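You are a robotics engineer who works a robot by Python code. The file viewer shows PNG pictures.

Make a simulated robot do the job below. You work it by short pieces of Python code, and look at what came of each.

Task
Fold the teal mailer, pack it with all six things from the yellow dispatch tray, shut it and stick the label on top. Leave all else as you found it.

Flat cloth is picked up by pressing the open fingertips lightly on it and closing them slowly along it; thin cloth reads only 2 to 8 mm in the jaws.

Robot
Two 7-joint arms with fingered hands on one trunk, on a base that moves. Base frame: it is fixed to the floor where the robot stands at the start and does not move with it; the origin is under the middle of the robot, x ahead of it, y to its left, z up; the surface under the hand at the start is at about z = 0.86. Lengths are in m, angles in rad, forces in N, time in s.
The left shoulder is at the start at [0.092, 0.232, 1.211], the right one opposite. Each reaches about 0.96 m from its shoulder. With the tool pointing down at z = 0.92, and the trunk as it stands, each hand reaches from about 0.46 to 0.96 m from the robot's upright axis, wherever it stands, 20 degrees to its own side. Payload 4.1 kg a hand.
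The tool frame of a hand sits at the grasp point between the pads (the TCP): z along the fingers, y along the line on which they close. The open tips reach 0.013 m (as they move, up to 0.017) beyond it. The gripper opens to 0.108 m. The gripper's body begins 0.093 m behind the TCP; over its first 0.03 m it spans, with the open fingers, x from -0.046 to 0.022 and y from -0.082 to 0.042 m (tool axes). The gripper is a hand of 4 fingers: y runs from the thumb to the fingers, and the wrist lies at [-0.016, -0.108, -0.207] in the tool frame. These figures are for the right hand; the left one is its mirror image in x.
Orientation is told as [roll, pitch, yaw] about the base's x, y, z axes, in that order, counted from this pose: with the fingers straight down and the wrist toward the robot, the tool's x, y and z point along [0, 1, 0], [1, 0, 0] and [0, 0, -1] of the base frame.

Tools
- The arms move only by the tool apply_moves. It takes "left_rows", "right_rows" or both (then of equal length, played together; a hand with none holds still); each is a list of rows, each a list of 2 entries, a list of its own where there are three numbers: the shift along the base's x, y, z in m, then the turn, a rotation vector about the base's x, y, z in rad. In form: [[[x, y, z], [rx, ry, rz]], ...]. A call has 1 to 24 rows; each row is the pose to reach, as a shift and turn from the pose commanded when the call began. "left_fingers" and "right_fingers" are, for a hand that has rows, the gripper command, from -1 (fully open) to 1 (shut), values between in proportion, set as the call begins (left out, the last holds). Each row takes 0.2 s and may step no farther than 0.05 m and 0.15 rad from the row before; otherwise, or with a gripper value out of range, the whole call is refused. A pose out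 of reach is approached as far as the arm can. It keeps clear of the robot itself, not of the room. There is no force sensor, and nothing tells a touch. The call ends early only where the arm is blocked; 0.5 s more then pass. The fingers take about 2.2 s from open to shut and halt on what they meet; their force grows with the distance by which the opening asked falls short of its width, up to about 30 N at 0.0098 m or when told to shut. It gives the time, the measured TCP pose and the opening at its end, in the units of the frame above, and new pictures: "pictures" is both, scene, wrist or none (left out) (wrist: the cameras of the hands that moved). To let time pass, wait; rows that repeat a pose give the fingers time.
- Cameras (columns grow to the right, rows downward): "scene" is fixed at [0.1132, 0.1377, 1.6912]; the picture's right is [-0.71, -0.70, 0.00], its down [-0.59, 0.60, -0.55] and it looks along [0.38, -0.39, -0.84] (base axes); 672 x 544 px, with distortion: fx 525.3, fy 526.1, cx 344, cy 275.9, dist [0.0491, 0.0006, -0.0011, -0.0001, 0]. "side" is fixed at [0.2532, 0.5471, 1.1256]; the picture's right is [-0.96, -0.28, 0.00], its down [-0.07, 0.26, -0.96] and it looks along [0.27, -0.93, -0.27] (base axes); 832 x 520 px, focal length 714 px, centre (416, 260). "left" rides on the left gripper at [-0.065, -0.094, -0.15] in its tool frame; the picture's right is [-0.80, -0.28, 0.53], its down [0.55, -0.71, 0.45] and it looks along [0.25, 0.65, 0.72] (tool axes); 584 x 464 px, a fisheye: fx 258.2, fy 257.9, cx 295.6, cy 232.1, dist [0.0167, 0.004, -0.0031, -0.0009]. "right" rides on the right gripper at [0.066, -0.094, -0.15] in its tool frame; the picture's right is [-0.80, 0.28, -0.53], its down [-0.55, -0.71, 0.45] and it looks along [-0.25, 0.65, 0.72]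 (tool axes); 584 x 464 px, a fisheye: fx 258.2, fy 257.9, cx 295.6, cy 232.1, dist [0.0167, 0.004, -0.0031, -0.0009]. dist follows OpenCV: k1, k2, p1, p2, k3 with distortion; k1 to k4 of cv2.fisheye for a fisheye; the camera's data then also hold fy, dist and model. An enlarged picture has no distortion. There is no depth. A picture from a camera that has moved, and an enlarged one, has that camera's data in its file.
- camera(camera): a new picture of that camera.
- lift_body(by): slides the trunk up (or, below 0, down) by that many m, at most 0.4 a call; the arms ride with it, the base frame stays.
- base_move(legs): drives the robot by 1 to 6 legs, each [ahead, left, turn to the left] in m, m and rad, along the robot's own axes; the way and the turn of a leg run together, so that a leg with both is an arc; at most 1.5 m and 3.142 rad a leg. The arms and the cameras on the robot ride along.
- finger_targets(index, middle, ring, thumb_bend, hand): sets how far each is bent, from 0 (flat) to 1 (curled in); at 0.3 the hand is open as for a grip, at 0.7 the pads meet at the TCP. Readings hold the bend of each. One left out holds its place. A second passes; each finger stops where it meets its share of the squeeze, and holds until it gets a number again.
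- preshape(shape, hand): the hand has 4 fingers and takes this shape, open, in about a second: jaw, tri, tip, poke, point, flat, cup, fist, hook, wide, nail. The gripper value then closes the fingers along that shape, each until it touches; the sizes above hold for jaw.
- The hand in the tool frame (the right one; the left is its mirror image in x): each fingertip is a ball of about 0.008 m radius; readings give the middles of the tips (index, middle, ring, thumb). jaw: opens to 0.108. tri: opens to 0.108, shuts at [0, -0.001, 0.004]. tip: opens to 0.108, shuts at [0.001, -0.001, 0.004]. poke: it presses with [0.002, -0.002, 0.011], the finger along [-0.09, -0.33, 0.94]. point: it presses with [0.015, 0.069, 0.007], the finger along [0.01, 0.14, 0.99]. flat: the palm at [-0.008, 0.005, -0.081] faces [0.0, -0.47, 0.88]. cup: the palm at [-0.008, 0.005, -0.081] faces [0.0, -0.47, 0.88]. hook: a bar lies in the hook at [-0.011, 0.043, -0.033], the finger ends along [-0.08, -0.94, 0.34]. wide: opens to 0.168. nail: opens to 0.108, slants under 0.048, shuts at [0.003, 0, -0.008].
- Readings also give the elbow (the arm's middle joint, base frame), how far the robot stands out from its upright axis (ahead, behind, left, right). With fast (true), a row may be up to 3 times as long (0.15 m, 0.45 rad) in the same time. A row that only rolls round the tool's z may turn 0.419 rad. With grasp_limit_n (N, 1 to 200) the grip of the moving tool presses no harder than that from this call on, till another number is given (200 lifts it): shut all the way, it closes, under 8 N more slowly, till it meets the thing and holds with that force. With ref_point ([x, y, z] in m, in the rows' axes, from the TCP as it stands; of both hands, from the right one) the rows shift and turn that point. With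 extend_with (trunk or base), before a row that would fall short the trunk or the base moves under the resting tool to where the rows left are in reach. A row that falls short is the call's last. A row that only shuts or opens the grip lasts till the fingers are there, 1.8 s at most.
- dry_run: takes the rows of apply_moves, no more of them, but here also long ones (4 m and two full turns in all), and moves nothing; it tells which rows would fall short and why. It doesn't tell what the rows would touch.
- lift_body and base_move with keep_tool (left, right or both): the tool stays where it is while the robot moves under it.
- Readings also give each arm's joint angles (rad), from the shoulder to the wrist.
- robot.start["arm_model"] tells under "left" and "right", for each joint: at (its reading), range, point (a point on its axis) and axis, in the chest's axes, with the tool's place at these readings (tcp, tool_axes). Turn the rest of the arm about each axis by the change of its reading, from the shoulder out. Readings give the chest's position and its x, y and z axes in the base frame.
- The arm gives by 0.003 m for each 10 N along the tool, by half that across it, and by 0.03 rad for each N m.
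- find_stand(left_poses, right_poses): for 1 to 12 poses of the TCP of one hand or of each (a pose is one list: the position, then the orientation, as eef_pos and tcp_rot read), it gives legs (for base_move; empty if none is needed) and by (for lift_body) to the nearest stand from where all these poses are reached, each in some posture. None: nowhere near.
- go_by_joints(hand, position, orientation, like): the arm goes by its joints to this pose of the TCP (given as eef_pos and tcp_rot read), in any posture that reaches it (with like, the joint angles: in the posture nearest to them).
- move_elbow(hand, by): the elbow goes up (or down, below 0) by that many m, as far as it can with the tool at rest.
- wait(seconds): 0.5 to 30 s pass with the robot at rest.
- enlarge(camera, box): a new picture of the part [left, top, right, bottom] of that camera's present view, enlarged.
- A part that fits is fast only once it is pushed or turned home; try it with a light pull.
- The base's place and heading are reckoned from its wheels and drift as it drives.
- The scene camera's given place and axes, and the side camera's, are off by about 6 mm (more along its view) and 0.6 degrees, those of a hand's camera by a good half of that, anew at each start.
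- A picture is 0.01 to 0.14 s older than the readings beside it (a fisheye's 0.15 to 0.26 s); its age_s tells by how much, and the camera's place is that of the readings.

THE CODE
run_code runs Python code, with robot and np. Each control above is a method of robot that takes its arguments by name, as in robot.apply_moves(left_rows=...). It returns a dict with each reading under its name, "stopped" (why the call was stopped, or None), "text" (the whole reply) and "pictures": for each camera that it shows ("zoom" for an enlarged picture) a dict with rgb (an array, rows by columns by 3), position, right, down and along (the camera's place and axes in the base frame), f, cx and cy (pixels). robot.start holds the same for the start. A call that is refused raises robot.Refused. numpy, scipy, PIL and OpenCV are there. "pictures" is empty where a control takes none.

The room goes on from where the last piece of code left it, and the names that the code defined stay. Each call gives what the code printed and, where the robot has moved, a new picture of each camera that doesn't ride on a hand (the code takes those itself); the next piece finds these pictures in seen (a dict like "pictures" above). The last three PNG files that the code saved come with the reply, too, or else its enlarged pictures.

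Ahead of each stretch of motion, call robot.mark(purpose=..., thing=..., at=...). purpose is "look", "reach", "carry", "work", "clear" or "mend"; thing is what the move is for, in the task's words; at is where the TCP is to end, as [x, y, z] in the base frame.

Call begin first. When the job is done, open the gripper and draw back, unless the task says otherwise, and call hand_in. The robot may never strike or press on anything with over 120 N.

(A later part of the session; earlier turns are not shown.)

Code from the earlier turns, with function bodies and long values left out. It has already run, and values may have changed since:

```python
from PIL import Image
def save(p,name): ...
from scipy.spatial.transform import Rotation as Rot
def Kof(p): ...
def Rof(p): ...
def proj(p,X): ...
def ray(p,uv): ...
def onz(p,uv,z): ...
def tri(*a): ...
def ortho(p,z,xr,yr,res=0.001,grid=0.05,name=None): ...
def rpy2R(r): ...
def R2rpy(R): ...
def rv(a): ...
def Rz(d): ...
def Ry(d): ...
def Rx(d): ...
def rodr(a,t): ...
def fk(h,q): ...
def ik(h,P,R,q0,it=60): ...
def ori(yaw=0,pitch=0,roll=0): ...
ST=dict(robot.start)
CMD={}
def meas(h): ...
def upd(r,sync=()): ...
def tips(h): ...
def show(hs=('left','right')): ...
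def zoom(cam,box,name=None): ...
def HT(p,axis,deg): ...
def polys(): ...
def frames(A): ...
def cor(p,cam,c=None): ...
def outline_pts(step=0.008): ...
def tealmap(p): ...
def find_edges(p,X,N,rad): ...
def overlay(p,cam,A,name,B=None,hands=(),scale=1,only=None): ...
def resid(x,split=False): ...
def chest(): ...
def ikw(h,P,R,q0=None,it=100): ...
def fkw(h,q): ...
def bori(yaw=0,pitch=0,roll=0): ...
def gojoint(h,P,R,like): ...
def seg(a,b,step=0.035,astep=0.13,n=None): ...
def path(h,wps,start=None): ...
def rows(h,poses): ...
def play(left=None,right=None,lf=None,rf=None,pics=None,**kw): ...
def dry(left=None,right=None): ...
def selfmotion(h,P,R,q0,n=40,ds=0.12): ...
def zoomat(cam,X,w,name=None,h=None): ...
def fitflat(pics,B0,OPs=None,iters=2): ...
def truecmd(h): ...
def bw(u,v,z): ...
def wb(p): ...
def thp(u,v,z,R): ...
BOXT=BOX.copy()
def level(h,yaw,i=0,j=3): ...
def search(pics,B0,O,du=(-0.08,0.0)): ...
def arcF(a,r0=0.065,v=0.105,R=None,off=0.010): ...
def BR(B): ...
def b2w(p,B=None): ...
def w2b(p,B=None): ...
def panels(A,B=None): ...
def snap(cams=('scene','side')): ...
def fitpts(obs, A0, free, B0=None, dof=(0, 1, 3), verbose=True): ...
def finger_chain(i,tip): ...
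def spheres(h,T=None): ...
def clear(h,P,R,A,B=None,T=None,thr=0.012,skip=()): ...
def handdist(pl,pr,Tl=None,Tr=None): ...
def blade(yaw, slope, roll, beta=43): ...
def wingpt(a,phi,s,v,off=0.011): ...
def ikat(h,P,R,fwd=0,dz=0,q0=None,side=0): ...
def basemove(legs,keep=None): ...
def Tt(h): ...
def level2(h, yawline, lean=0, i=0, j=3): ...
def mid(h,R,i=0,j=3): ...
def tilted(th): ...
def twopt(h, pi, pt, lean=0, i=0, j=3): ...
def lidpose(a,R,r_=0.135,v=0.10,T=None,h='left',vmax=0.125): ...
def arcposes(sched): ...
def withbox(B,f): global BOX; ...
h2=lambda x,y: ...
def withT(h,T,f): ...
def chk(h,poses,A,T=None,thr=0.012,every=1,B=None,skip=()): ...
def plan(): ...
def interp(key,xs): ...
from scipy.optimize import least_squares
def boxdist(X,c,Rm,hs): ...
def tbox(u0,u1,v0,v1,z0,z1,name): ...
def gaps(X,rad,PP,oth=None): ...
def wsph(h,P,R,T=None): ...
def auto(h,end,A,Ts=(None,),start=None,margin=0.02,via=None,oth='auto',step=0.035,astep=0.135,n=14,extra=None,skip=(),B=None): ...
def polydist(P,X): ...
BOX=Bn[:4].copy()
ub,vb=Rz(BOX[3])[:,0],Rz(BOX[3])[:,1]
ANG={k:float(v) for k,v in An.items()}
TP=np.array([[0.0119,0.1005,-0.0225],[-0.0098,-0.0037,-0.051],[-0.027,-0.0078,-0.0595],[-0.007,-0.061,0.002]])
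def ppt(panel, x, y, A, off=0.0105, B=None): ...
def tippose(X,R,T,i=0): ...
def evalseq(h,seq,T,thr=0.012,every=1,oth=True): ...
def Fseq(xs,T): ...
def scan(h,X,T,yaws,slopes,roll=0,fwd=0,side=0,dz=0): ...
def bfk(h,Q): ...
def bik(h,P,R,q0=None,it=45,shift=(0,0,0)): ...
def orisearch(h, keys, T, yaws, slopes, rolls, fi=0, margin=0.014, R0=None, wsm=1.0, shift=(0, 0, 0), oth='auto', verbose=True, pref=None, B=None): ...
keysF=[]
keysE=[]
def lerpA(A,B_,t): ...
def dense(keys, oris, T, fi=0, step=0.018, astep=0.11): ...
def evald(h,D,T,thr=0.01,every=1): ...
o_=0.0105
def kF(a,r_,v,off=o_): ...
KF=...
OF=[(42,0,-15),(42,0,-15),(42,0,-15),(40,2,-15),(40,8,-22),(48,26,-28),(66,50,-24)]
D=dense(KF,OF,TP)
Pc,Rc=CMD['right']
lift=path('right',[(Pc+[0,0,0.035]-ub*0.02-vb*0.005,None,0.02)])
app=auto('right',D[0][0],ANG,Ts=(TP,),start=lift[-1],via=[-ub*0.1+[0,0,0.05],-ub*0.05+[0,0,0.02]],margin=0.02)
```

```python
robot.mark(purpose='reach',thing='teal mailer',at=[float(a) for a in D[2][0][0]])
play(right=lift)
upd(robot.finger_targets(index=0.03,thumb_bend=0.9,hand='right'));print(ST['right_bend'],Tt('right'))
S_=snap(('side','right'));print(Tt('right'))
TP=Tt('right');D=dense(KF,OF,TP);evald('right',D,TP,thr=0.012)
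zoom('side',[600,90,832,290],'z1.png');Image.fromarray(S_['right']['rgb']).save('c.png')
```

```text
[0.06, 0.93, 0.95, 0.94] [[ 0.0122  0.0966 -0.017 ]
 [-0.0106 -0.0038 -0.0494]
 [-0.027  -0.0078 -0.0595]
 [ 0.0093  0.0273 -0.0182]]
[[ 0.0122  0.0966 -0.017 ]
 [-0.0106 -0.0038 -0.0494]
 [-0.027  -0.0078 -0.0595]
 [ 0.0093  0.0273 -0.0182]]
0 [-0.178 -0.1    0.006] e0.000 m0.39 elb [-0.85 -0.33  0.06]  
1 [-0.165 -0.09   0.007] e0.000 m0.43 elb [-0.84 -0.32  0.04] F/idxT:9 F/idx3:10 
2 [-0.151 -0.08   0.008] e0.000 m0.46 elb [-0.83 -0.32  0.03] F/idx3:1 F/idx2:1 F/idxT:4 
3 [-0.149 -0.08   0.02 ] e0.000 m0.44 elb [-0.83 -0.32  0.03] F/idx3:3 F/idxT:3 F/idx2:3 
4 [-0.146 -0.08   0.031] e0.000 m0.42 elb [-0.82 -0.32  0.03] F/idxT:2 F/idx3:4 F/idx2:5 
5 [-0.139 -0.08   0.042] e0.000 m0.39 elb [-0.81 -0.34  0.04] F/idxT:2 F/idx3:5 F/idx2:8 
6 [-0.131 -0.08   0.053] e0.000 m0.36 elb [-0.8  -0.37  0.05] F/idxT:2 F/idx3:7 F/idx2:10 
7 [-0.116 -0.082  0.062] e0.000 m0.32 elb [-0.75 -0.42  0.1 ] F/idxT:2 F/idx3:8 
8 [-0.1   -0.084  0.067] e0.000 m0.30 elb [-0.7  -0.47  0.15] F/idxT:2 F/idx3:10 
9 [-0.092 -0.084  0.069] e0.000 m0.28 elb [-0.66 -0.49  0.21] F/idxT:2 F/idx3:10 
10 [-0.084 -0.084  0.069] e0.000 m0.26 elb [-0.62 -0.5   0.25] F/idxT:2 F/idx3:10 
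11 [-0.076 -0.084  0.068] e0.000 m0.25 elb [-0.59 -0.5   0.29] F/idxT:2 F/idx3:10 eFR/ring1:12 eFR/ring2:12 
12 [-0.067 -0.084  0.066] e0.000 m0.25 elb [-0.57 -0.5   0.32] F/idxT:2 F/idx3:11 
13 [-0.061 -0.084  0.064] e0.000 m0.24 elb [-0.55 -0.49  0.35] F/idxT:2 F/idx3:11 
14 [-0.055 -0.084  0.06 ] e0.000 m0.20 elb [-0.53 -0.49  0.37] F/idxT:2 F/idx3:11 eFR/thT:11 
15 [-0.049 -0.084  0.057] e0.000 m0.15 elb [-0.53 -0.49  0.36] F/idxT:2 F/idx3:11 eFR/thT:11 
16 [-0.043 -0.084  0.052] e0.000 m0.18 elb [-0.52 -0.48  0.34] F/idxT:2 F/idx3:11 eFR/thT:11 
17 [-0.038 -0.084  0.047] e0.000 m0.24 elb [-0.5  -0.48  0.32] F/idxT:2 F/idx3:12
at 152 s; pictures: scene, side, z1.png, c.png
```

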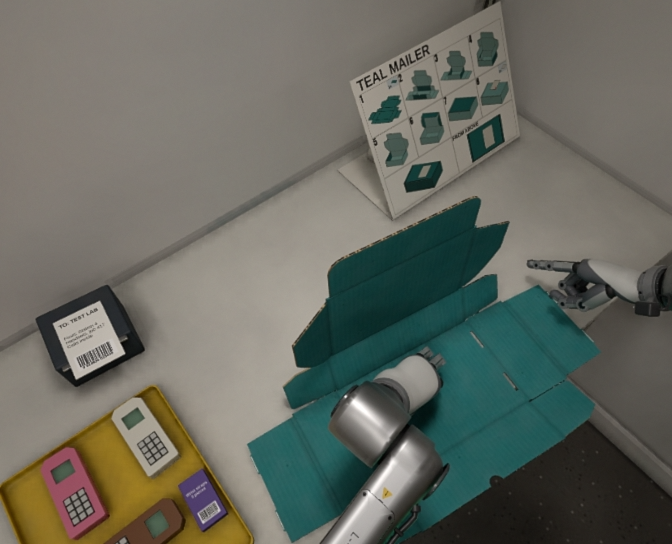

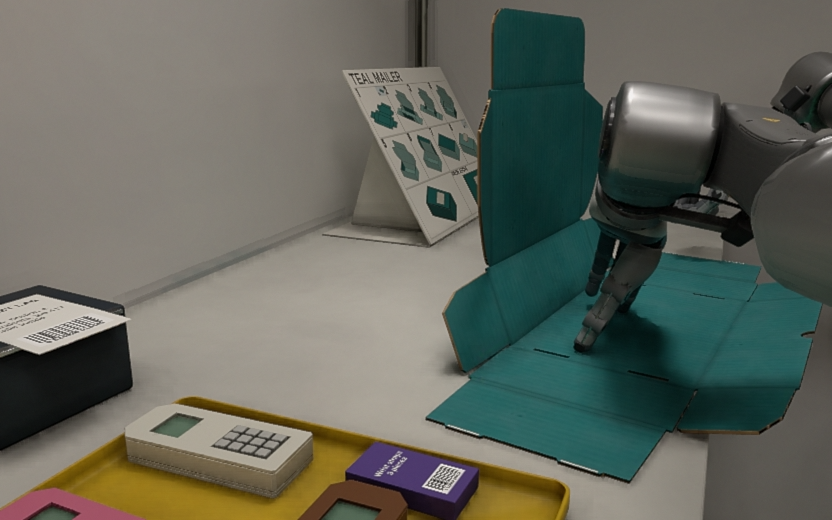

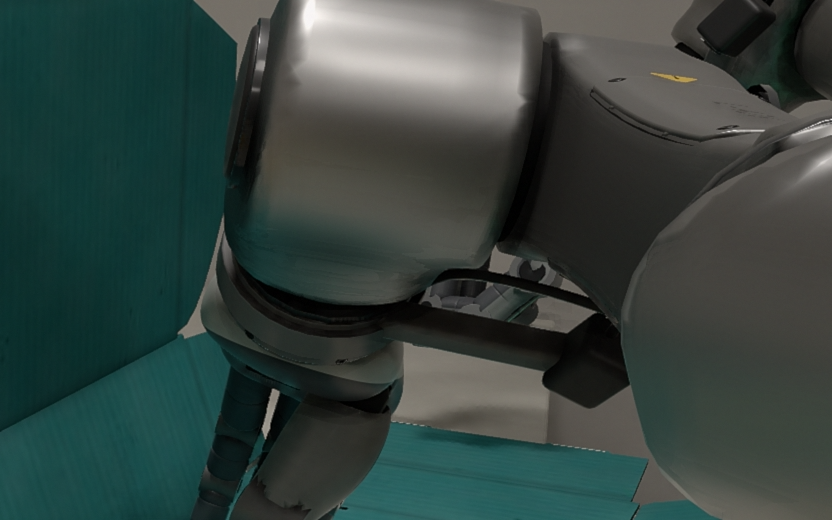

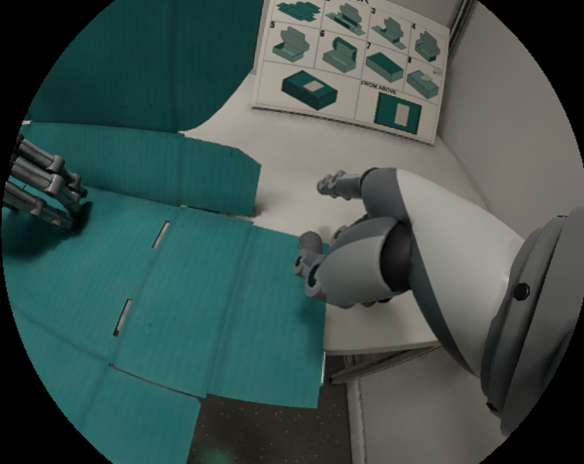

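```python
S_=snap(('scene','side'));sc,sd=S_['scene'],S_['side']
def tealmask(p):
    a=p['rgb'].astype(float);return np.clip(((a[...,1]+a[...,2])/2-a[...,0])/((a[...,1]+a[...,2])/2+8)/0.55,0,1)
def autofit(pics,A0,free=(),B0=None,dof=(0,1,3),only=None,rng=6,verbose=True):
    from scipy.ndimage import map_coordinates
    B0=np.r_[(BOX if B0 is None else B0),0,0][:6].copy();dof=list(dof);x=np.r_[B0[dof],[A0.get(k,0) for k in free]];x0=x.copy()
    def un(x):
        B=B0.copy();B[dof]=x[:len(dof)];A=dict(A0);A.update(zip(free,x[len(dof):]));return B,A
    M={c:tealmask(p) for c,p in pics.items()};Q={c:cor(p,c) for c,p in pics.items()};PO=polys()
    E=[(k,i,(i+1)%len(PO[k]),t) for k in PO if only is None or k in only for i in range(len(PO[k])) for L in[np.linalg.norm(np.subtract(PO[k][i],PO[k][(i+1)%len(PO[k])]))] if L>0.015 for t in (np.arange(int(L/0.008))+.5)/int(L/0.008)]
    def pts(x,dt=0):
        B,A=un(x);P=panels(A,B);return np.array([P[k][i]+(P[k][j]-P[k][i])*(t+dt) for k,i,j,t in E]),np.array([P[k].mean(0) for k,i,j,t in E])
    for r_ in(rng,max(3,rng//2),3):
        X,C=pts(x);X2,_=pts(x,0.01);obs=[]
        for c in pics:
            uv=proj(Q[c],X);d=proj(Q[c],X2)-uv;n=np.c_[d[:,1],-d[:,0]];n/=np.linalg.norm(n,axis=1)[:,None]+1e-12
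            n*=np.sign(((uv-proj(Q[c],C))*n).sum(1))[:,None];s=np.arange(-r_-2,r_+2.1,0.5)
            W=uv[:,None]+n[:,None]*s[None,:,None];v=map_coordinates(M[c],[W[...,1],W[...,0]],order=1,cval=0.5)
            ok=(v[:,:3].min(1)>0.7)&(v[:,-3:].max(1)<0.25)&(np.diff(v,axis=1).clip(0).sum(1)<0.25);off=s[0]+(v/v[:,:3].mean(1,keepdims=True).clip(0.1)).clip(0,1).sum(1)*0.5-0.25
            obs.append((c,np.where(ok)[0],(uv+n*off[:,None])[ok],n[ok]))
        def f(x):
            X,_=pts(x);return np.r_[np.concatenate([((proj(Q[c],X[i])-w)*n).sum(1) for c,i,w,n in obs if len(i)]),(x-x0)/np.array([.01 if d<3 else 3 for d in dof]+[10]*len(free))]
        s_=least_squares(f,x,x_scale=[.001 if d<3 else .3 for d in dof]+[1]*len(free),loss='cauchy',f_scale=0.8);x=s_.x
    B,A=un(x)
    if verbose: print(B[:4].round(4),'T',w2b(np.r_[B[:2],.86],BOXT)[:2].round(4),round(B[3]-BOXT[3],1),{k:round(float(v),1) for k,v in A.items()},'n',[len(o[1]) for o in obs],'med',np.median(np.abs(s_.fun)).round(2))
    return B,{k:float(v) for k,v in A.items()}
def setbox(B):
    global BOX,ub,vb
    BOX=np.array(B[:4]);ub,vb=Rz(BOX[3])[:,0],Rz(BOX[3])[:,1]
print(BOX)
Bn,An=autofit(S_,ANG,['F','B','lid']);setbox(Bn);ANG=An
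overlay(sc,'scene',ANG,'a.png',hands=('left','right'),scale=2)
KF=[(bw(-0.178,-0.10,0.006),dict(ANG)),kF(13,0.066,-0.08,0.012),kF(32,0.066,-0.08),kF(55,0.066,-0.08),kF(85,0.064,-0.085),kF(115,0.063,-0.085),kF(147,0.062,-0.085)]
D=dense(KF,OF,TP)
app=auto('right',D[0][0],ANG,Ts=(TP,),via=[-ub*0.05+[0,0,0.03],-ub*0.15+[0,0,0.02]],margin=0.02)
chk('right',app,ANG,T=TP,thr=0.018,every=2)
dry(right=app+[p for p,_ in D[1:]])
```

```text
[  0.223   -0.1809   0.8648 -15.8275]
[  0.2216  -0.1805   0.8648 -16.4386] T [-0.1334  0.0013] -8.8 {'F': 16.2, 'B': 70.0, 'wL': 20.0, 'lid': 17.5, 'eBL': -5.4, 'eBR': -4.0} n [222, 217] med 0.43
auto: worst shortfall mm 0.4 min gap 19.6 [-0.04 -0.01  0.04  0.   -0.    0.   -0.15  0.02  0.03 -0.01 -0.02  0.01]
0 e0.000 m0.18 elb [-0.63 -0.48  0.18] 
2 e0.000 m0.12 elb [-0.67 -0.51  0.28] 
4 e0.000 m0.13 elb [-0.74 -0.49  0.23] 
6 e0.000 m0.21 elb [-0.85 -0.4   0.14] 
8 e0.000 m0.37 elb [-0.89 -0.28  0.05] 
9 e0.000 m0.47 elb [-0.87 -0.27  0.03] 
every row is in reach
right fingertips at the last pose, as now bent (base frame): [[0.161, -0.251, 0.907], [0.135, -0.344, 0.954], [0.147, -0.352, 0.968], [0.136, -0.315, 0.916]]
at 152 s; pictures: scene, side, a.png
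```

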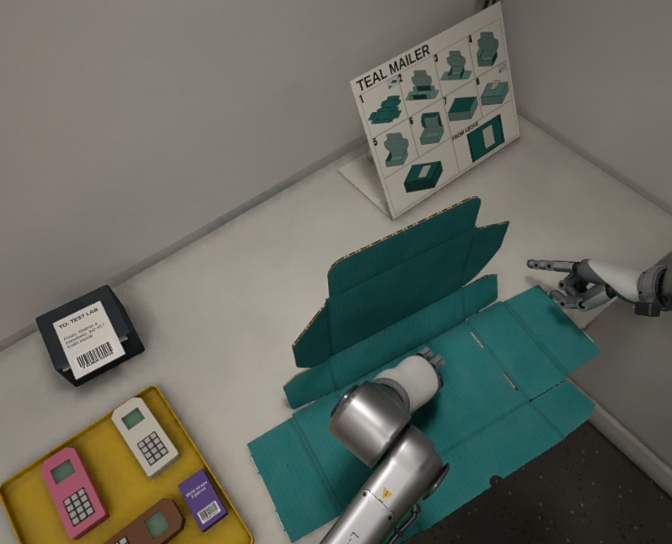

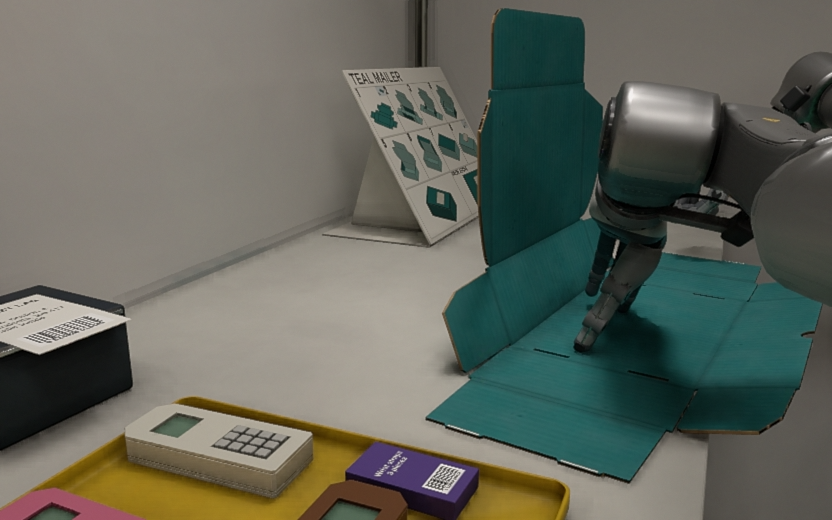

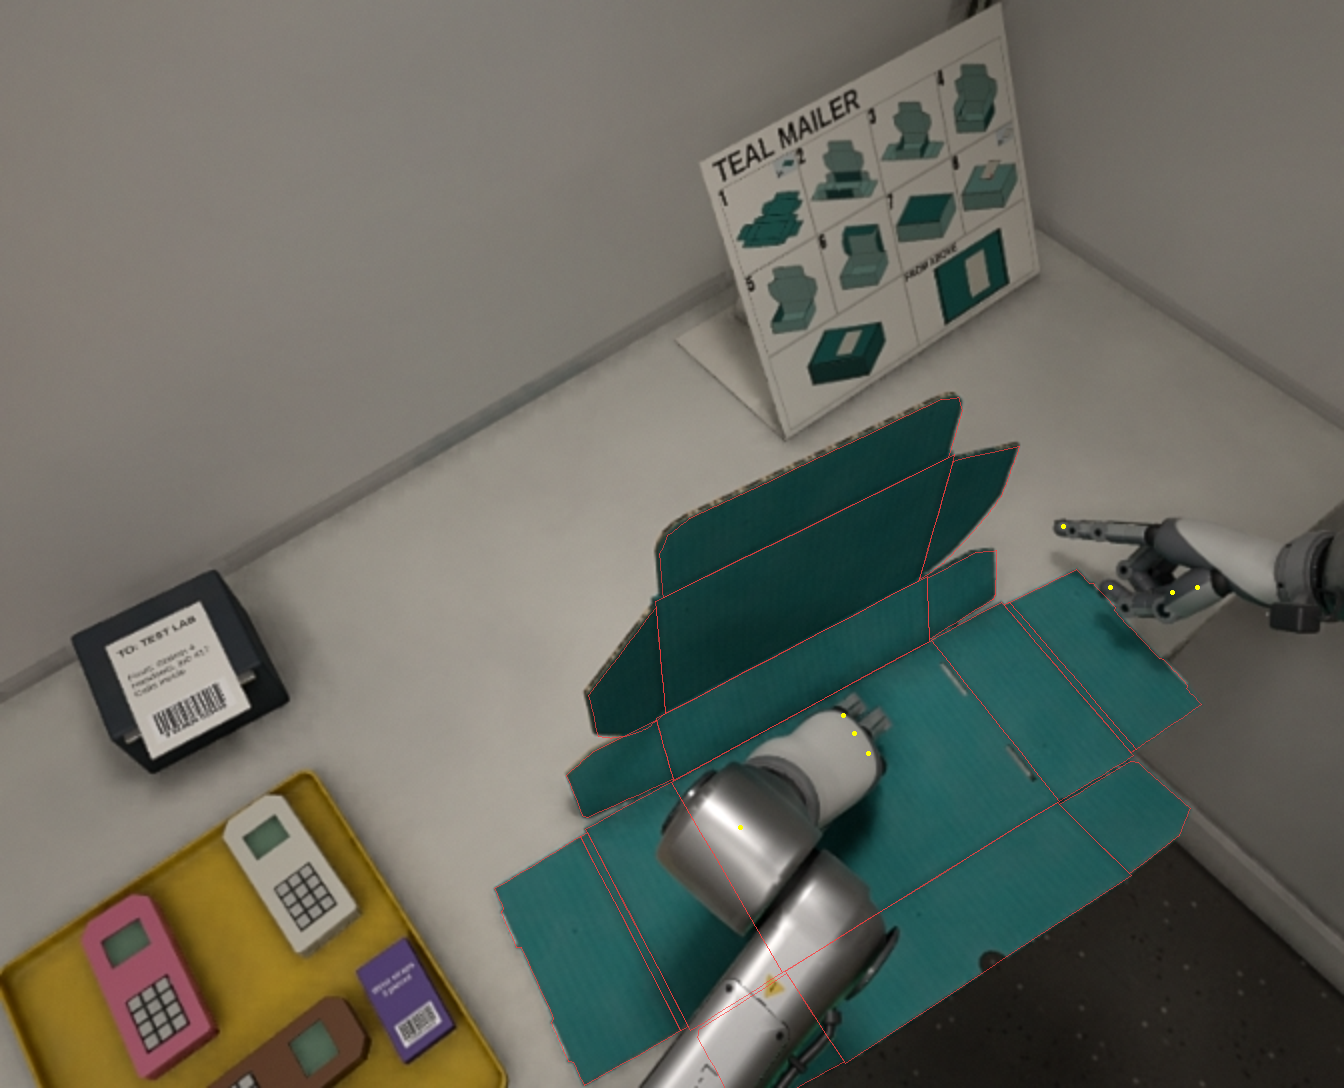

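```python
play(right=app+[p for p,_ in D[1:3]]);show();print(wb(tips('right')).round(3),w2b(ST['right_elbow'],BOXT))
S_=snap(('scene','right'))
overlay(S_['scene'],'scene',ANG,'a.png',hands=('left','right'),scale=2);overlay(S_['right'],'right',ANG,'c.png',hands=('left','right'),scale=2)
```

```text
left pos [0.255, -0.1487, 0.8722] rot [ 17.4  -2.6 -99.1] open 0.1025 jaw [0.3, 0.3, 0.3, 0.34] q [1.133, 0.527, -1.211, 1.758, 1.114, -0.843, -0.281] elbow [0.1074, 0.2956, 1.0727]
   err mm [ 1.4 -2.   4.3] deg [ 0.4 -0.7 -0.1]
right pos [0.0208, -0.2676, 0.7935] rot [-21.9 -45.5  41.7] open 0.0635 fingers [0.0, 0.93, 0.95, 0.94] q [-0.548, 0.6, -0.351, 2.112, -0.483, 0.159, 0.534] elbow [-0.513, -0.4104, 0.9022]
   err mm [ 0.6 -0.6  1.8] deg [ 0.1 -0.6  0.3]
[[-0.156 -0.078  0.023]
 [-0.195 -0.168 -0.034]
 [-0.193 -0.186 -0.026]
 [-0.176 -0.124 -0.038]] [-0.8308 -0.3244  0.0374]
at 156 s; pictures: scene, side, a.png, c.png
```

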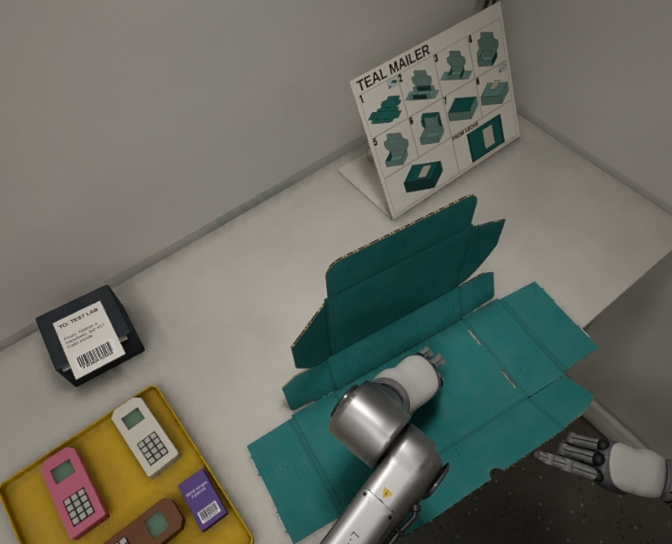

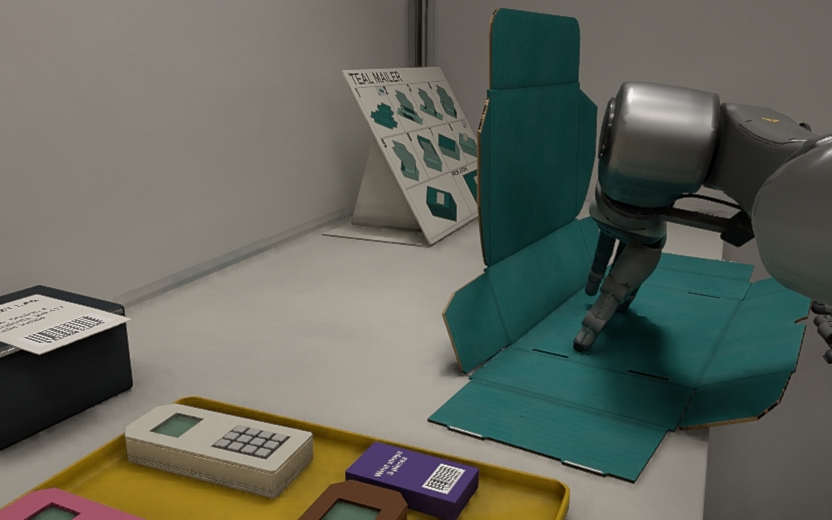

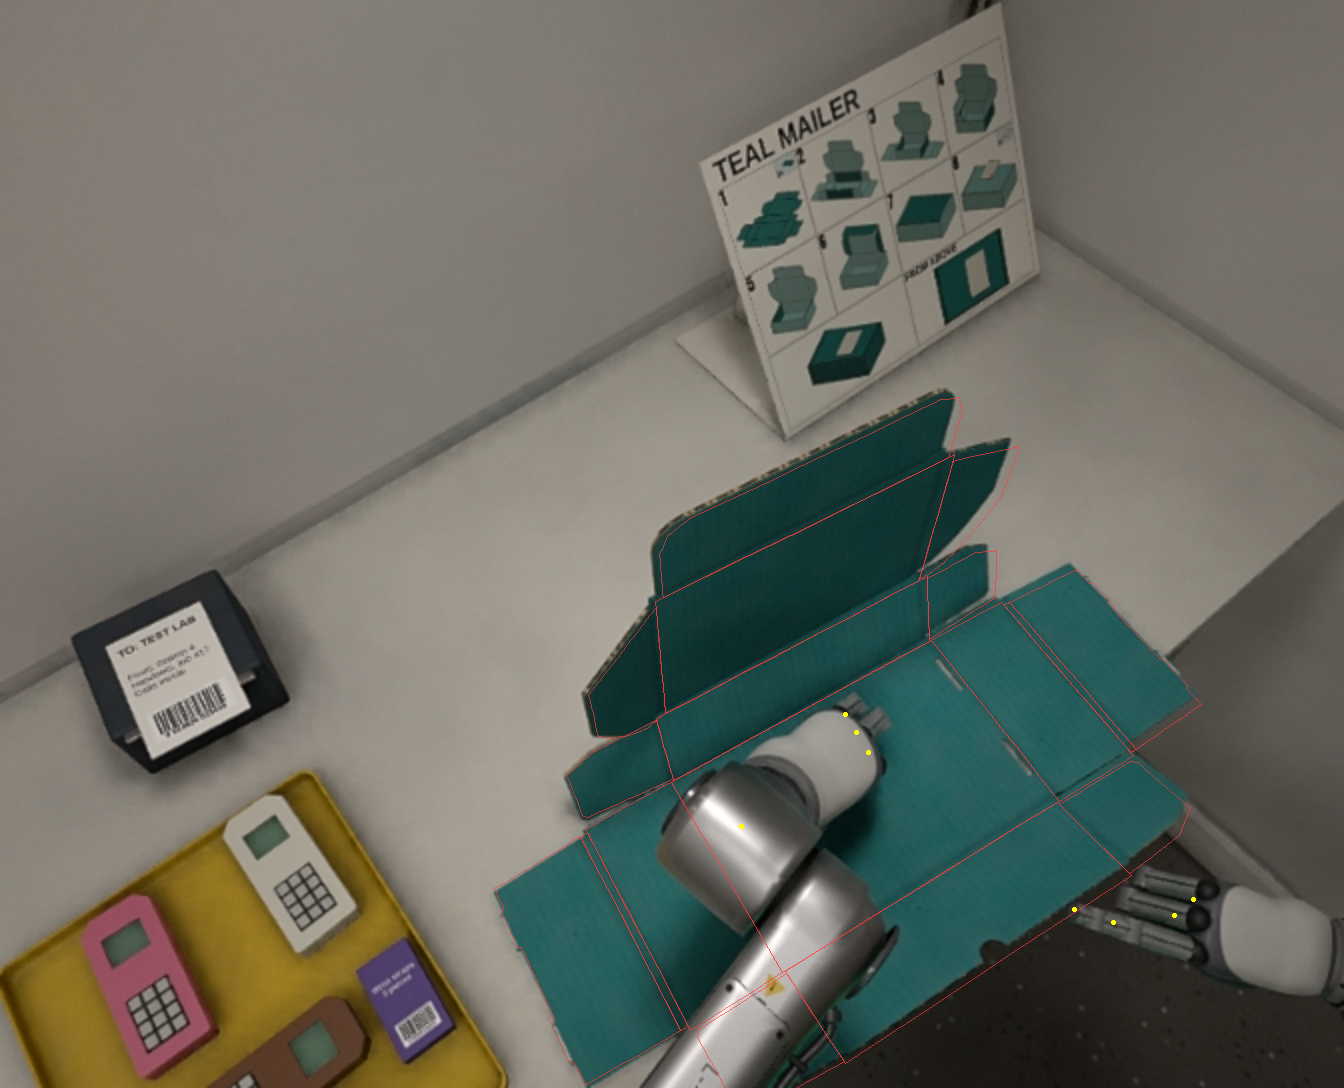

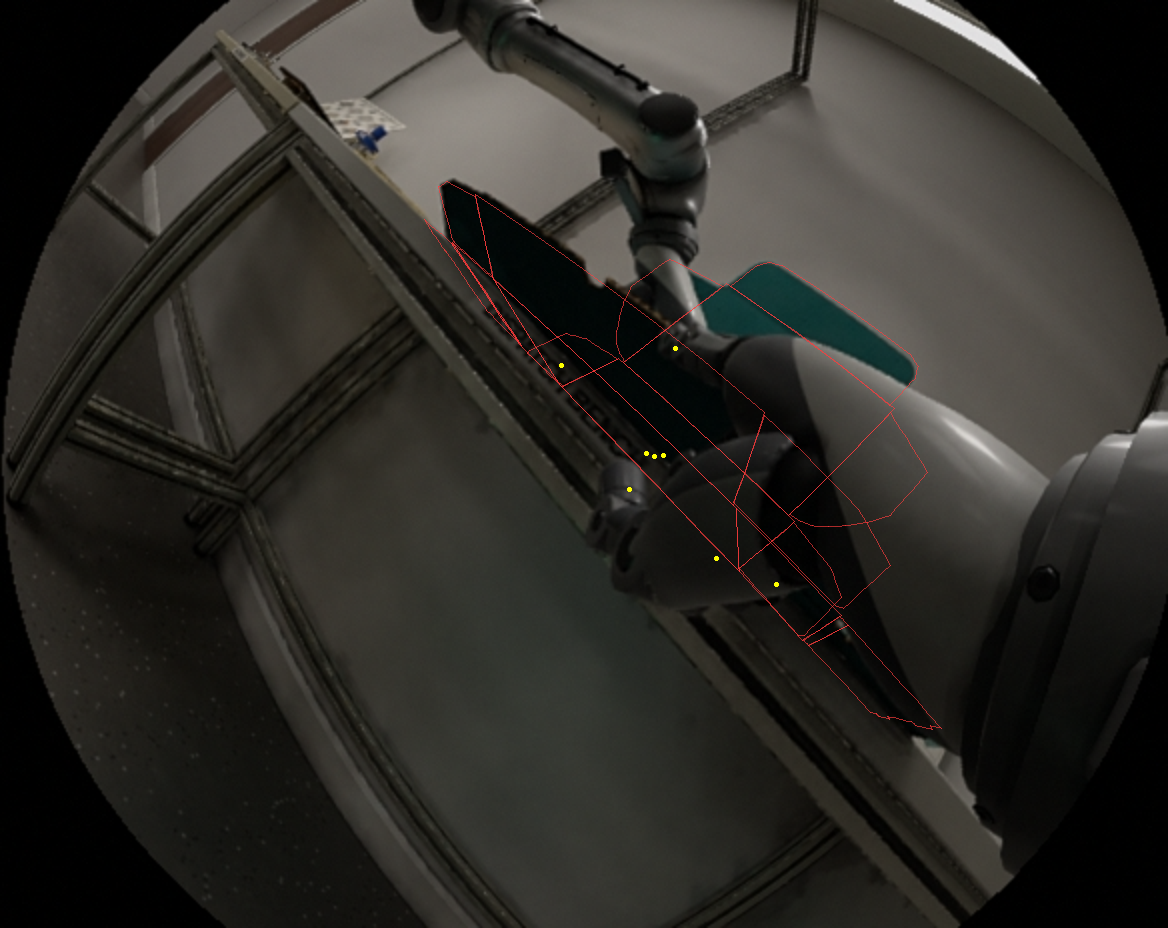

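```python
TP=Tt('right');print(TP)
S_=snap(('scene','side'))
Bn,An=autofit(S_,dict(ANG,F=25),['F','B','lid']);setbox(Bn);ANG=An
print(wb(tips('right')).round(3),clear('right',*meas('right'),ANG))
KF=[(tips('right')[0]-(meas('right')[0]-CMD['right'][0]),dict(ANG)),kF(34,0.066,-0.08),kF(55,0.066,-0.08),kF(85,0.064,-0.085),kF(115,0.063,-0.085),kF(147,0.062,-0.085)]
OF=[CMD['right'][1],(42,2,-15),(40,6,-15),(40,12,-22),(48,28,-28),(66,52,-24)]
D=dense(KF,OF,TP);evald('right',D,TP,thr=0.012)
dry(right=[p for p,_ in D[1:]])
```

```text
[[ 0.0135  0.1057 -0.0276]
 [-0.0106 -0.0038 -0.0494]
 [-0.027  -0.0078 -0.0595]
 [ 0.0093  0.0273 -0.0182]]
[  0.2246  -0.1814   0.8648 -15.2995] T [-0.1303  0.0008] -7.6 {'F': 26.0, 'B': 70.2, 'wL': 20.0, 'lid': 17.3, 'eBL': -5.4, 'eBR': -4.0} n [220, 214] med 0.44
[[-0.161 -0.075  0.023]
 [-0.202 -0.164 -0.034]
 [-0.2   -0.182 -0.026]
 [-0.182 -0.12  -0.038]] F/idxT:9 F/idx3:11
0 [-0.161 -0.074  0.021] e0.000 m0.44 elb [-0.83 -0.32  0.03] F/idxT:11 
1 [-0.153 -0.077  0.027] e0.000 m0.44 elb [-0.82 -0.33  0.04] F/idxT:7 F/idx3:8 F/idx2:11 
2 [-0.145 -0.08   0.033] e0.000 m0.44 elb [-0.81 -0.34  0.04] F/idxT:2 F/idx3:4 F/idx2:5 
3 [-0.139 -0.08   0.043] e0.000 m0.40 elb [-0.8  -0.37  0.06] F/idxT:2 F/idx3:5 F/idx2:7 
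4 [-0.131 -0.08   0.053] e0.000 m0.36 elb [-0.78 -0.4   0.08] F/idxT:2 F/idx3:6 F/idx2:9 
5 [-0.116 -0.082  0.062] e0.000 m0.33 elb [-0.73 -0.45  0.13] F/idxT:2 F/idx3:8 
6 [-0.1   -0.084  0.067] e0.000 m0.31 elb [-0.68 -0.48  0.18] F/idxT:2 F/idx3:9 
7 [-0.092 -0.084  0.069] e0.000 m0.29 elb [-0.64 -0.5   0.23] F/idxT:2 F/idx3:9 eFR/ring1:11 eFR/ring2:11 
8 [-0.084 -0.084  0.069] e0.000 m0.29 elb [-0.61 -0.5   0.27] F/idxT:2 F/idx3:10 eFR/ring1:8 eFR/ring2:8 
9 [-0.076 -0.084  0.068] e0.000 m0.28 elb [-0.59 -0.5   0.3 ] F/idxT:2 F/idx3:10 eFR/ring1:6 eFR/ring2:6 
10 [-0.067 -0.084  0.066] e0.000 m0.28 elb [-0.57 -0.5   0.33] F/idxT:2 F/idx3:10 eFR/ring1:5 eFR/ring2:5 eFR/thT:9 
11 [-0.061 -0.084  0.064] e0.000 m0.27 elb [-0.55 -0.49  0.36] F/idxT:2 F/idx3:10 eFR/thT:6 eFR/ring1:7 eFR/ring2:7 
12 [-0.055 -0.084  0.06 ] e0.000 m0.21 elb [-0.53 -0.49  0.37] F/idxT:2 F/idx3:11 eFR/thT:5 eFR/th3:10 eFR/mid2:10 
13 [-0.049 -0.084  0.057] e0.000 m0.18 elb [-0.53 -0.49  0.36] F/idxT:2 F/idx3:11 eFR/thT:4 eFR/th3:9 eFR/mid2:12 
14 [-0.043 -0.084  0.052] e0.000 m0.21 elb [-0.52 -0.48  0.34] F/idxT:2 F/idx3:11 eFR/thT:4 eFR/th3:10 
15 [-0.038 -0.084  0.047] e0.000 m0.28 elb [-0.5  -0.48  0.31] F/idxT:2 F/idx3:11 eFR/thT:5 eFR/th3:11 
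every row is in reach
right fingertips at the last pose, as now bent (base frame): [[0.166, -0.257, 0.905], [0.142, -0.357, 0.948], [0.154, -0.364, 0.963], [0.142, -0.328, 0.91]]
at 161 s; pictures: scene, side
```

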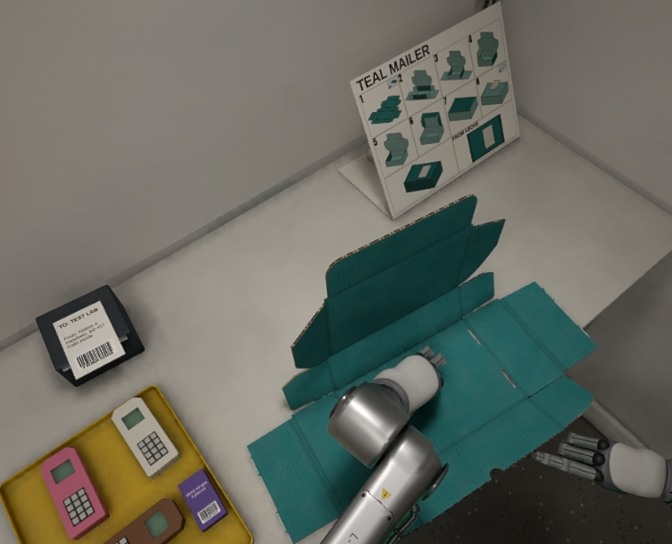

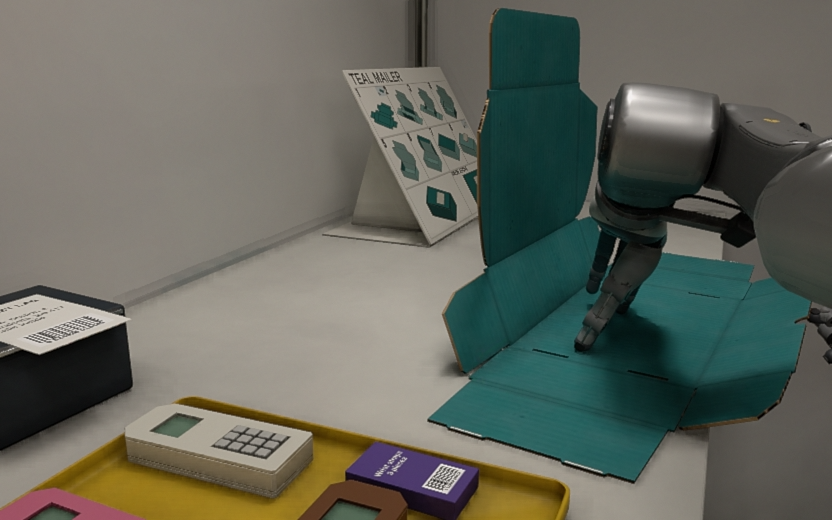

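```python
OF=[CMD['right'][1],(42,2,-15),(40,4,-15),(38,8,-24),(42,20,-36),(56,42,-36)]
D=dense(KF,OF,TP);evald('right',D[6:],TP,thr=0.012)
dry(right=[p for p,_ in D[1:]])
zoomat('right',tips('right')[0],110,'z1.png');zoomat('side',tips('right')[0],130,'z2.png')
```

```text
0 [-0.1   -0.084  0.067] e0.000 m0.31 elb [-0.73 -0.44  0.12] F/idxT:2 F/idx3:10 
1 [-0.089 -0.084  0.069] e0.000 m0.31 elb [-0.67 -0.48  0.19] F/idxT:2 F/idx3:10 
2 [-0.078 -0.084  0.068] e0.000 m0.30 elb [-0.62 -0.5   0.24] F/idxT:2 F/idx3:11 eFR/ring1:10 eFR/ring2:10 
3 [-0.067 -0.084  0.066] e0.000 m0.29 elb [-0.59 -0.5   0.28] F/idxT:2 F/idx3:11 eFR/thT:6 eFR/ring1:11 eFR/ring2:11 
4 [-0.061 -0.084  0.064] e0.000 m0.30 elb [-0.57 -0.5   0.31] F/idxT:2 F/idx3:11 eFR/thT:3 eFR/th3:8 eFR/ring1:10 
5 [-0.055 -0.084  0.06 ] e0.000 m0.30 elb [-0.55 -0.49  0.33] F/idxT:2 F/idx3:11 eFR/thT:0 eFR/th3:6 eFR/th2:10 
6 [-0.049 -0.084  0.057] e0.000 m0.28 elb [-0.54 -0.49  0.35] F/idxT:2 F/idx3:11 eFR/thT:-1 eFR/th3:4 eFR/th2:9 
7 [-0.043 -0.084  0.052] e0.000 m0.24 elb [-0.53 -0.49  0.36] F/idxT:2 F/idx3:11 eFR/thT:-1 eFR/th3:4 eFR/th2:9 
8 [-0.038 -0.084  0.047] e0.000 m0.21 elb [-0.52 -0.48  0.35] F/idxT:2 F/idx3:12 eFR/thT:0 eFR/th3:6 eFR/th2:11 
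every row is in reach
right fingertips at the last pose, as now bent (base frame): [[0.167, -0.257, 0.905], [0.132, -0.357, 0.939], [0.14, -0.365, 0.956], [0.141, -0.328, 0.903]]
at 164 s; pictures: scene, side, z1.png, z2.png
```

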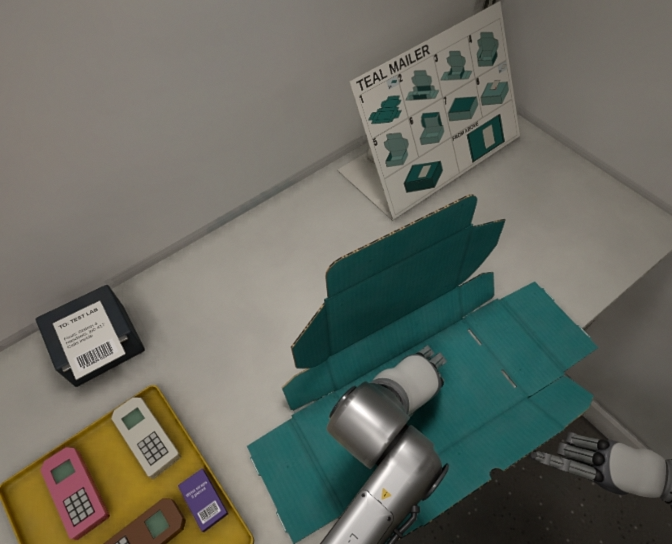

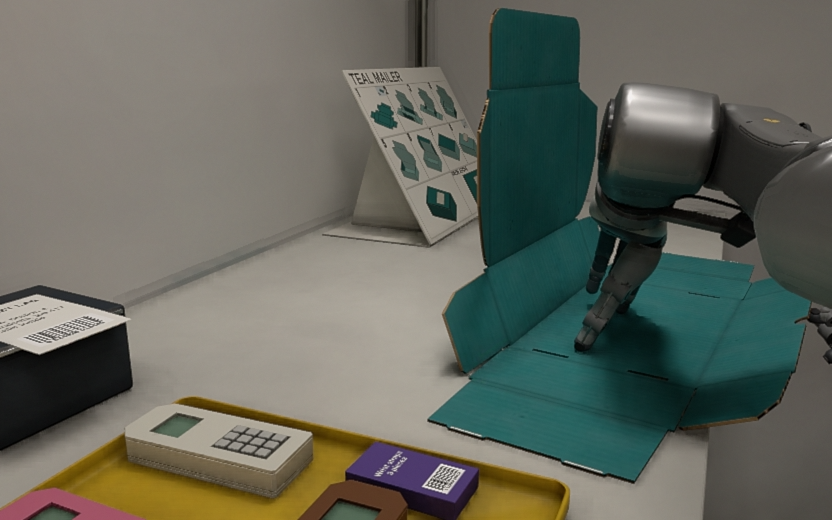

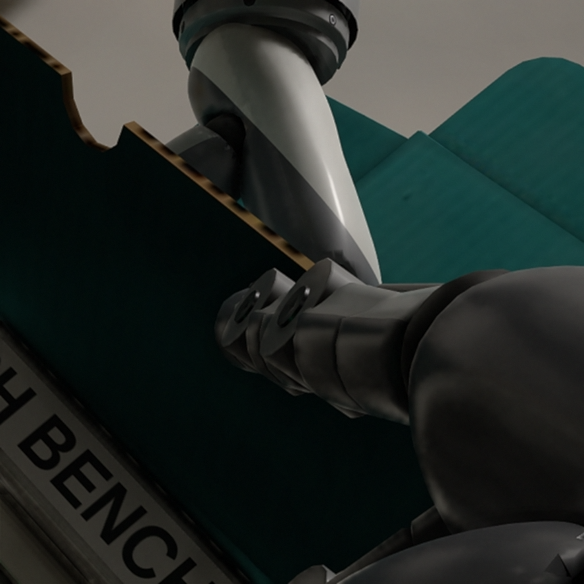

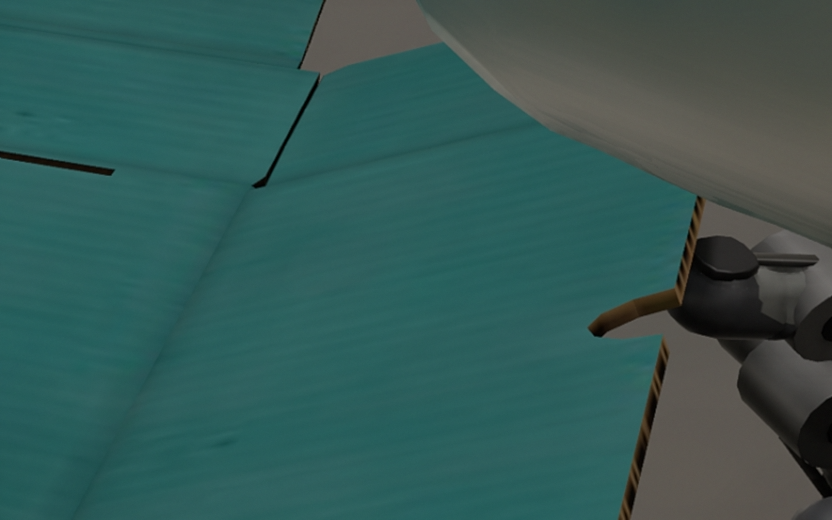

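```python
ks=[]
for a,r_ in((60,0.066),(85,0.065),(105,0.065),(125,0.065),(147,0.064)):
    A=dict(ANG,F=a);ks.append(('F%d'%a,ppt('F',-0.085-r_,-0.08,A),A,['F']))
sol=orisearch('right',ks,TP,range(36,91,6),range(0,67,6),range(-40,11,10),R0=CMD['right'][1],wsm=1.5)
KF=[KF[0],kF(34,0.066,-0.08)]+[kF(a,r_,-0.08) for a,r_ in((60,0.066),(85,0.065),(105,0.065),(125,0.065),(147,0.064))]
OF=[CMD['right'][1],CMD['right'][1]]+[s[1] for s in sol]
D=dense(KF,OF,TP);evald('right',D,TP,thr=0.012)
dry(right=[p for p,_ in D[1:]])
```

```text
F60 [-0.126 -0.08   0.056] [ 84.  48. -40.] c0.3 m0.56 e0.000 fa0.103 F/idx3:-1 F/idx2:-1 F/idxT:2
F85 [-0.101 -0.08   0.068] [ 84.  48. -40.] c0.0 m0.63 e0.000 fa0.108 F/idxT:2 F/idx3:4 F/idx2:5
F105 [-0.078 -0.08   0.07 ] [ 84.  48. -40.] c0.0 m0.70 e0.000 fa0.114 F/idxT:2 F/idx3:7 F/idx2:10
F125 [-0.056 -0.08   0.064] [ 84.  48. -40.] c0.0 m0.78 e0.000 fa0.120 F/idxT:2 F/idx3:9
F147 [-0.037 -0.08   0.048] [ 84.  48. -40.] c0.0 m0.86 e0.000 fa0.104 F/idxT:2 F/idx3:11
0 [-0.161 -0.074  0.021] e0.000 m0.44 elb [-0.83 -0.32  0.03] F/idxT:11 
1 [-0.153 -0.077  0.027] e0.000 m0.45 elb [-0.83 -0.32  0.03] F/idxT:7 F/idx3:8 F/idx2:11 
2 [-0.145 -0.08   0.033] e0.000 m0.46 elb [-0.82 -0.32  0.03] F/idxT:2 F/idx3:4 F/idx2:6 
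3 [-0.144 -0.08   0.035] e0.000 m0.45 elb [-0.8  -0.36  0.05] F/idxT:2 F/idx3:4 F/idx2:5 
4 [-0.142 -0.08   0.037] e0.000 m0.45 elb [-0.77 -0.4   0.08] F/idxT:2 F/idx3:4 F/idx2:4 eFR/ring1:7 
5 [-0.141 -0.08   0.039] e0.000 m0.44 elb [-0.74 -0.44  0.11] F/idxT:2 F/idx3:3 F/idx2:3 eFR/ring1:-2 eFR/ring2:5 eFR/mid1:11 
6 [-0.14  -0.08   0.042] e0.000 m0.44 elb [-0.71 -0.46  0.15] F/idxT:2 F/idx2:2 F/idx3:2 eFR/ring1:-8 eFR/ring2:-4 eFR/mid1:5 
7 [-0.138 -0.08   0.044] e0.000 m0.44 elb [-0.68 -0.48  0.18] F/idx3:2 F/idx2:2 F/idxT:2 eFR/ring2:-8 eFR/ring1:-5 eFR/mid1:-3 
8 [-0.137 -0.08   0.046] e0.000 m0.44 elb [-0.65 -0.49  0.22] F/idx3:1 F/idx2:1 F/idxT:2 eFR/mid1:-9 eFR/mid2:-8 eFR/ringT:-3 
9 [-0.135 -0.08   0.048] e0.000 m0.45 elb [-0.62 -0.5   0.25] F/idx3:0 F/idx2:0 F/idxT:2 eFR/mid3:-8 eFR/mid2:-8 eFR/midT:-7 
10 [-0.134 -0.08   0.05 ] e0.000 m0.47 elb [-0.59 -0.5   0.28] F/idx3:0 F/idx2:0 F/idxT:2 eFR/th2:-9 eFR/th3:-3 eFR/th1:0 
11 [-0.132 -0.08   0.051] e0.000 m0.49 elb [-0.57 -0.5   0.3 ] F/idx3:-1 F/idx2:-1 F/idxT:2 eFR/th3:-8 eFR/thT:-6 eFR/th2:-6 
12 [-0.13  -0.08   0.053] e0.000 m0.52 elb [-0.55 -0.49  0.31] F/idx3:-1 F/idx2:-1 F/idxT:2 eFR/thT:-1 eFR/th3:3 eFR/th2:5 
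13 [-0.128 -0.08   0.055] e0.000 m0.55 elb [-0.52 -0.49  0.32] F/idx3:-1 F/idx2:-1 F/idxT:2 eFR/thT:8 
14 [-0.126 -0.08   0.056] e0.000 m0.58 elb [-0.5  -0.48  0.33] F/idx3:-1 F/idx2:-1 F/idxT:2 
15 [-0.114 -0.08   0.064] e0.000 m0.61 elb [-0.5  -0.48  0.33] F/idx3:2 F/idx2:2 F/idxT:2 
16 [-0.101 -0.08   0.068] e0.000 m0.65 elb [-0.49 -0.47  0.33] F/idxT:2 F/idx3:4 F/idx2:5 
17 [-0.089 -0.08   0.07 ] e0.000 m0.69 elb [-0.48 -0.47  0.33] F/idxT:2 F/idx3:5 F/idx2:8 
18 [-0.078 -0.08   0.07 ] e0.000 m0.73 elb [-0.48 -0.47  0.32] F/idxT:2 F/idx3:7 F/idx2:10 
19 [-0.067 -0.08   0.068] e0.000 m0.77 elb [-0.47 -0.46  0.32] F/idxT:2 F/idx3:8 
20 [-0.056 -0.08   0.064] e0.000 m0.80 elb [-0.46 -0.46  0.32] F/idxT:2 F/idx3:9 
21 [-0.046 -0.08   0.057] e0.000 m0.85 elb [-0.46 -0.46  0.31] F/idxT:2 F/idx3:10 
22 [-0.037 -0.08   0.048] e0.000 m0.88 elb [-0.45 -0.45  0.3 ] F/idxT:2 F/idx3:11 
every row is in reach
right fingertips at the last pose, as now bent (base frame): [[0.172, -0.252, 0.906], [0.193, -0.351, 0.953], [0.204, -0.351, 0.97], [0.186, -0.325, 0.913]]
at 166 s; pictures: scene, side
```

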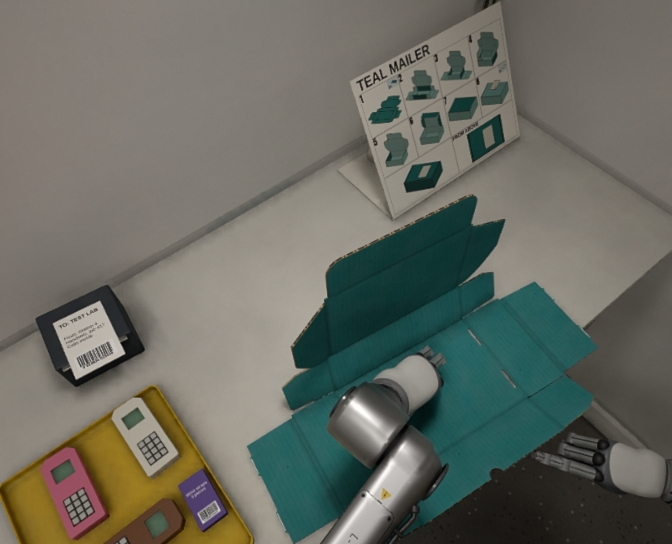

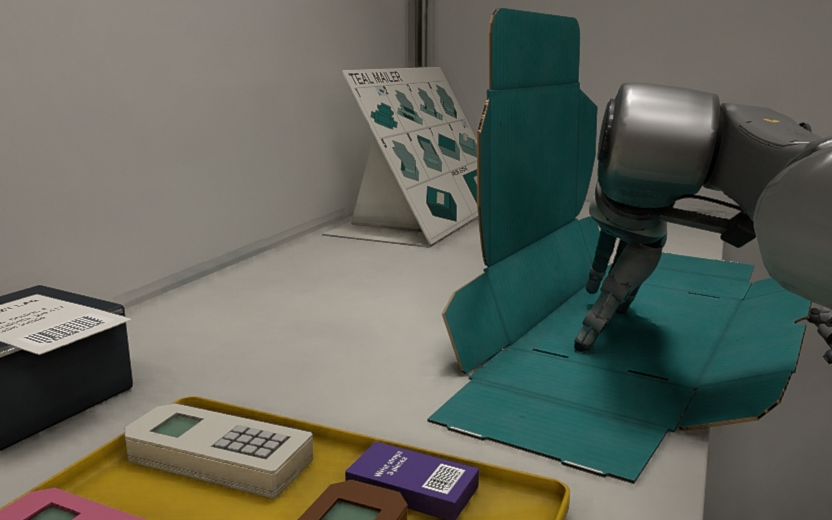

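```python
OF=[CMD['right'][1],(42,2,-15),(41,9,-15),(42,20,-18),(48,33,-18),(62,45,-20),(78,52,-25)]
D=dense(KF,OF,TP);evald('right',D,TP,thr=0.012)
dry(right=[p for p,_ in D[1:]])
```

```text
0 [-0.161 -0.074  0.021] e0.000 m0.44 elb [-0.83 -0.32  0.03] F/idxT:11 
1 [-0.153 -0.077  0.027] e0.000 m0.44 elb [-0.82 -0.33  0.04] F/idxT:7 F/idx3:8 F/idx2:11 
2 [-0.145 -0.08   0.033] e0.000 m0.44 elb [-0.81 -0.34  0.04] F/idxT:2 F/idx3:4 F/idx2:5 
3 [-0.137 -0.08   0.046] e0.000 m0.38 elb [-0.79 -0.39  0.07] F/idxT:2 F/idx3:5 F/idx2:7 
4 [-0.126 -0.08   0.056] e0.000 m0.33 elb [-0.74 -0.44  0.12] F/idxT:2 F/idx3:6 F/idx2:10 
5 [-0.114 -0.08   0.064] e0.000 m0.27 elb [-0.67 -0.49  0.2 ] F/idxT:2 F/idx3:7 F/idx2:11 
6 [-0.101 -0.08   0.068] e0.000 m0.21 elb [-0.62 -0.5   0.26] F/idxT:2 F/idx3:8 
7 [-0.093 -0.08   0.07 ] e0.000 m0.20 elb [-0.59 -0.5   0.3 ] F/idxT:2 F/idx3:8 
8 [-0.085 -0.08   0.07 ] e0.000 m0.18 elb [-0.57 -0.5   0.33] F/idxT:2 F/idx3:9 eFR/ring1:10 eFR/ring2:10 
9 [-0.078 -0.08   0.07 ] e0.000 m0.16 elb [-0.56 -0.49  0.35] F/idxT:2 F/idx3:9 eFR/ring1:8 eFR/ring2:8 
10 [-0.072 -0.08   0.069] e0.000 m0.16 elb [-0.55 -0.49  0.37] F/idxT:2 F/idx3:9 eFR/ring1:6 eFR/ring2:6 
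11 [-0.067 -0.08   0.068] e0.000 m0.13 elb [-0.54 -0.49  0.37] F/idxT:2 F/idx3:9 eFR/ring1:7 eFR/ring2:7 eFR/mid2:10 
12 [-0.061 -0.08   0.066] e0.000 m0.13 elb [-0.54 -0.49  0.36] F/idxT:2 F/idx3:9 eFR/mid2:8 eFR/mid1:8 eFR/ring2:10 
13 [-0.056 -0.08   0.064] e0.000 m0.16 elb [-0.53 -0.49  0.34] F/idxT:2 F/idx3:10 eFR/thT:8 eFR/mid2:9 eFR/mid1:9 
14 [-0.051 -0.08   0.061] e0.000 m0.22 elb [-0.52 -0.48  0.32] F/idxT:2 F/idx3:10 eFR/thT:3 eFR/th3:7 eFR/mid3:10 
15 [-0.046 -0.08   0.057] e0.000 m0.29 elb [-0.51 -0.48  0.3 ] F/idxT:2 F/idx3:10 eFR/thT:-1 eFR/th3:4 eFR/th2:7 
16 [-0.041 -0.08   0.053] e0.000 m0.35 elb [-0.49 -0.47  0.28] F/idxT:2 F/idx3:11 eFR/thT:-3 eFR/th3:2 eFR/th2:7 
17 [-0.037 -0.08   0.048] e0.000 m0.41 elb [-0.48 -0.46  0.28] F/idxT:2 F/idx3:11 eFR/thT:-2 eFR/th3:5 eFR/th2:12 
every row is in reach
right fingertips at the last pose, as now bent (base frame): [[0.17, -0.253, 0.906], [0.168, -0.355, 0.95], [0.182, -0.359, 0.965], [0.162, -0.327, 0.911]]
at 169 s; pictures: scene, side
```

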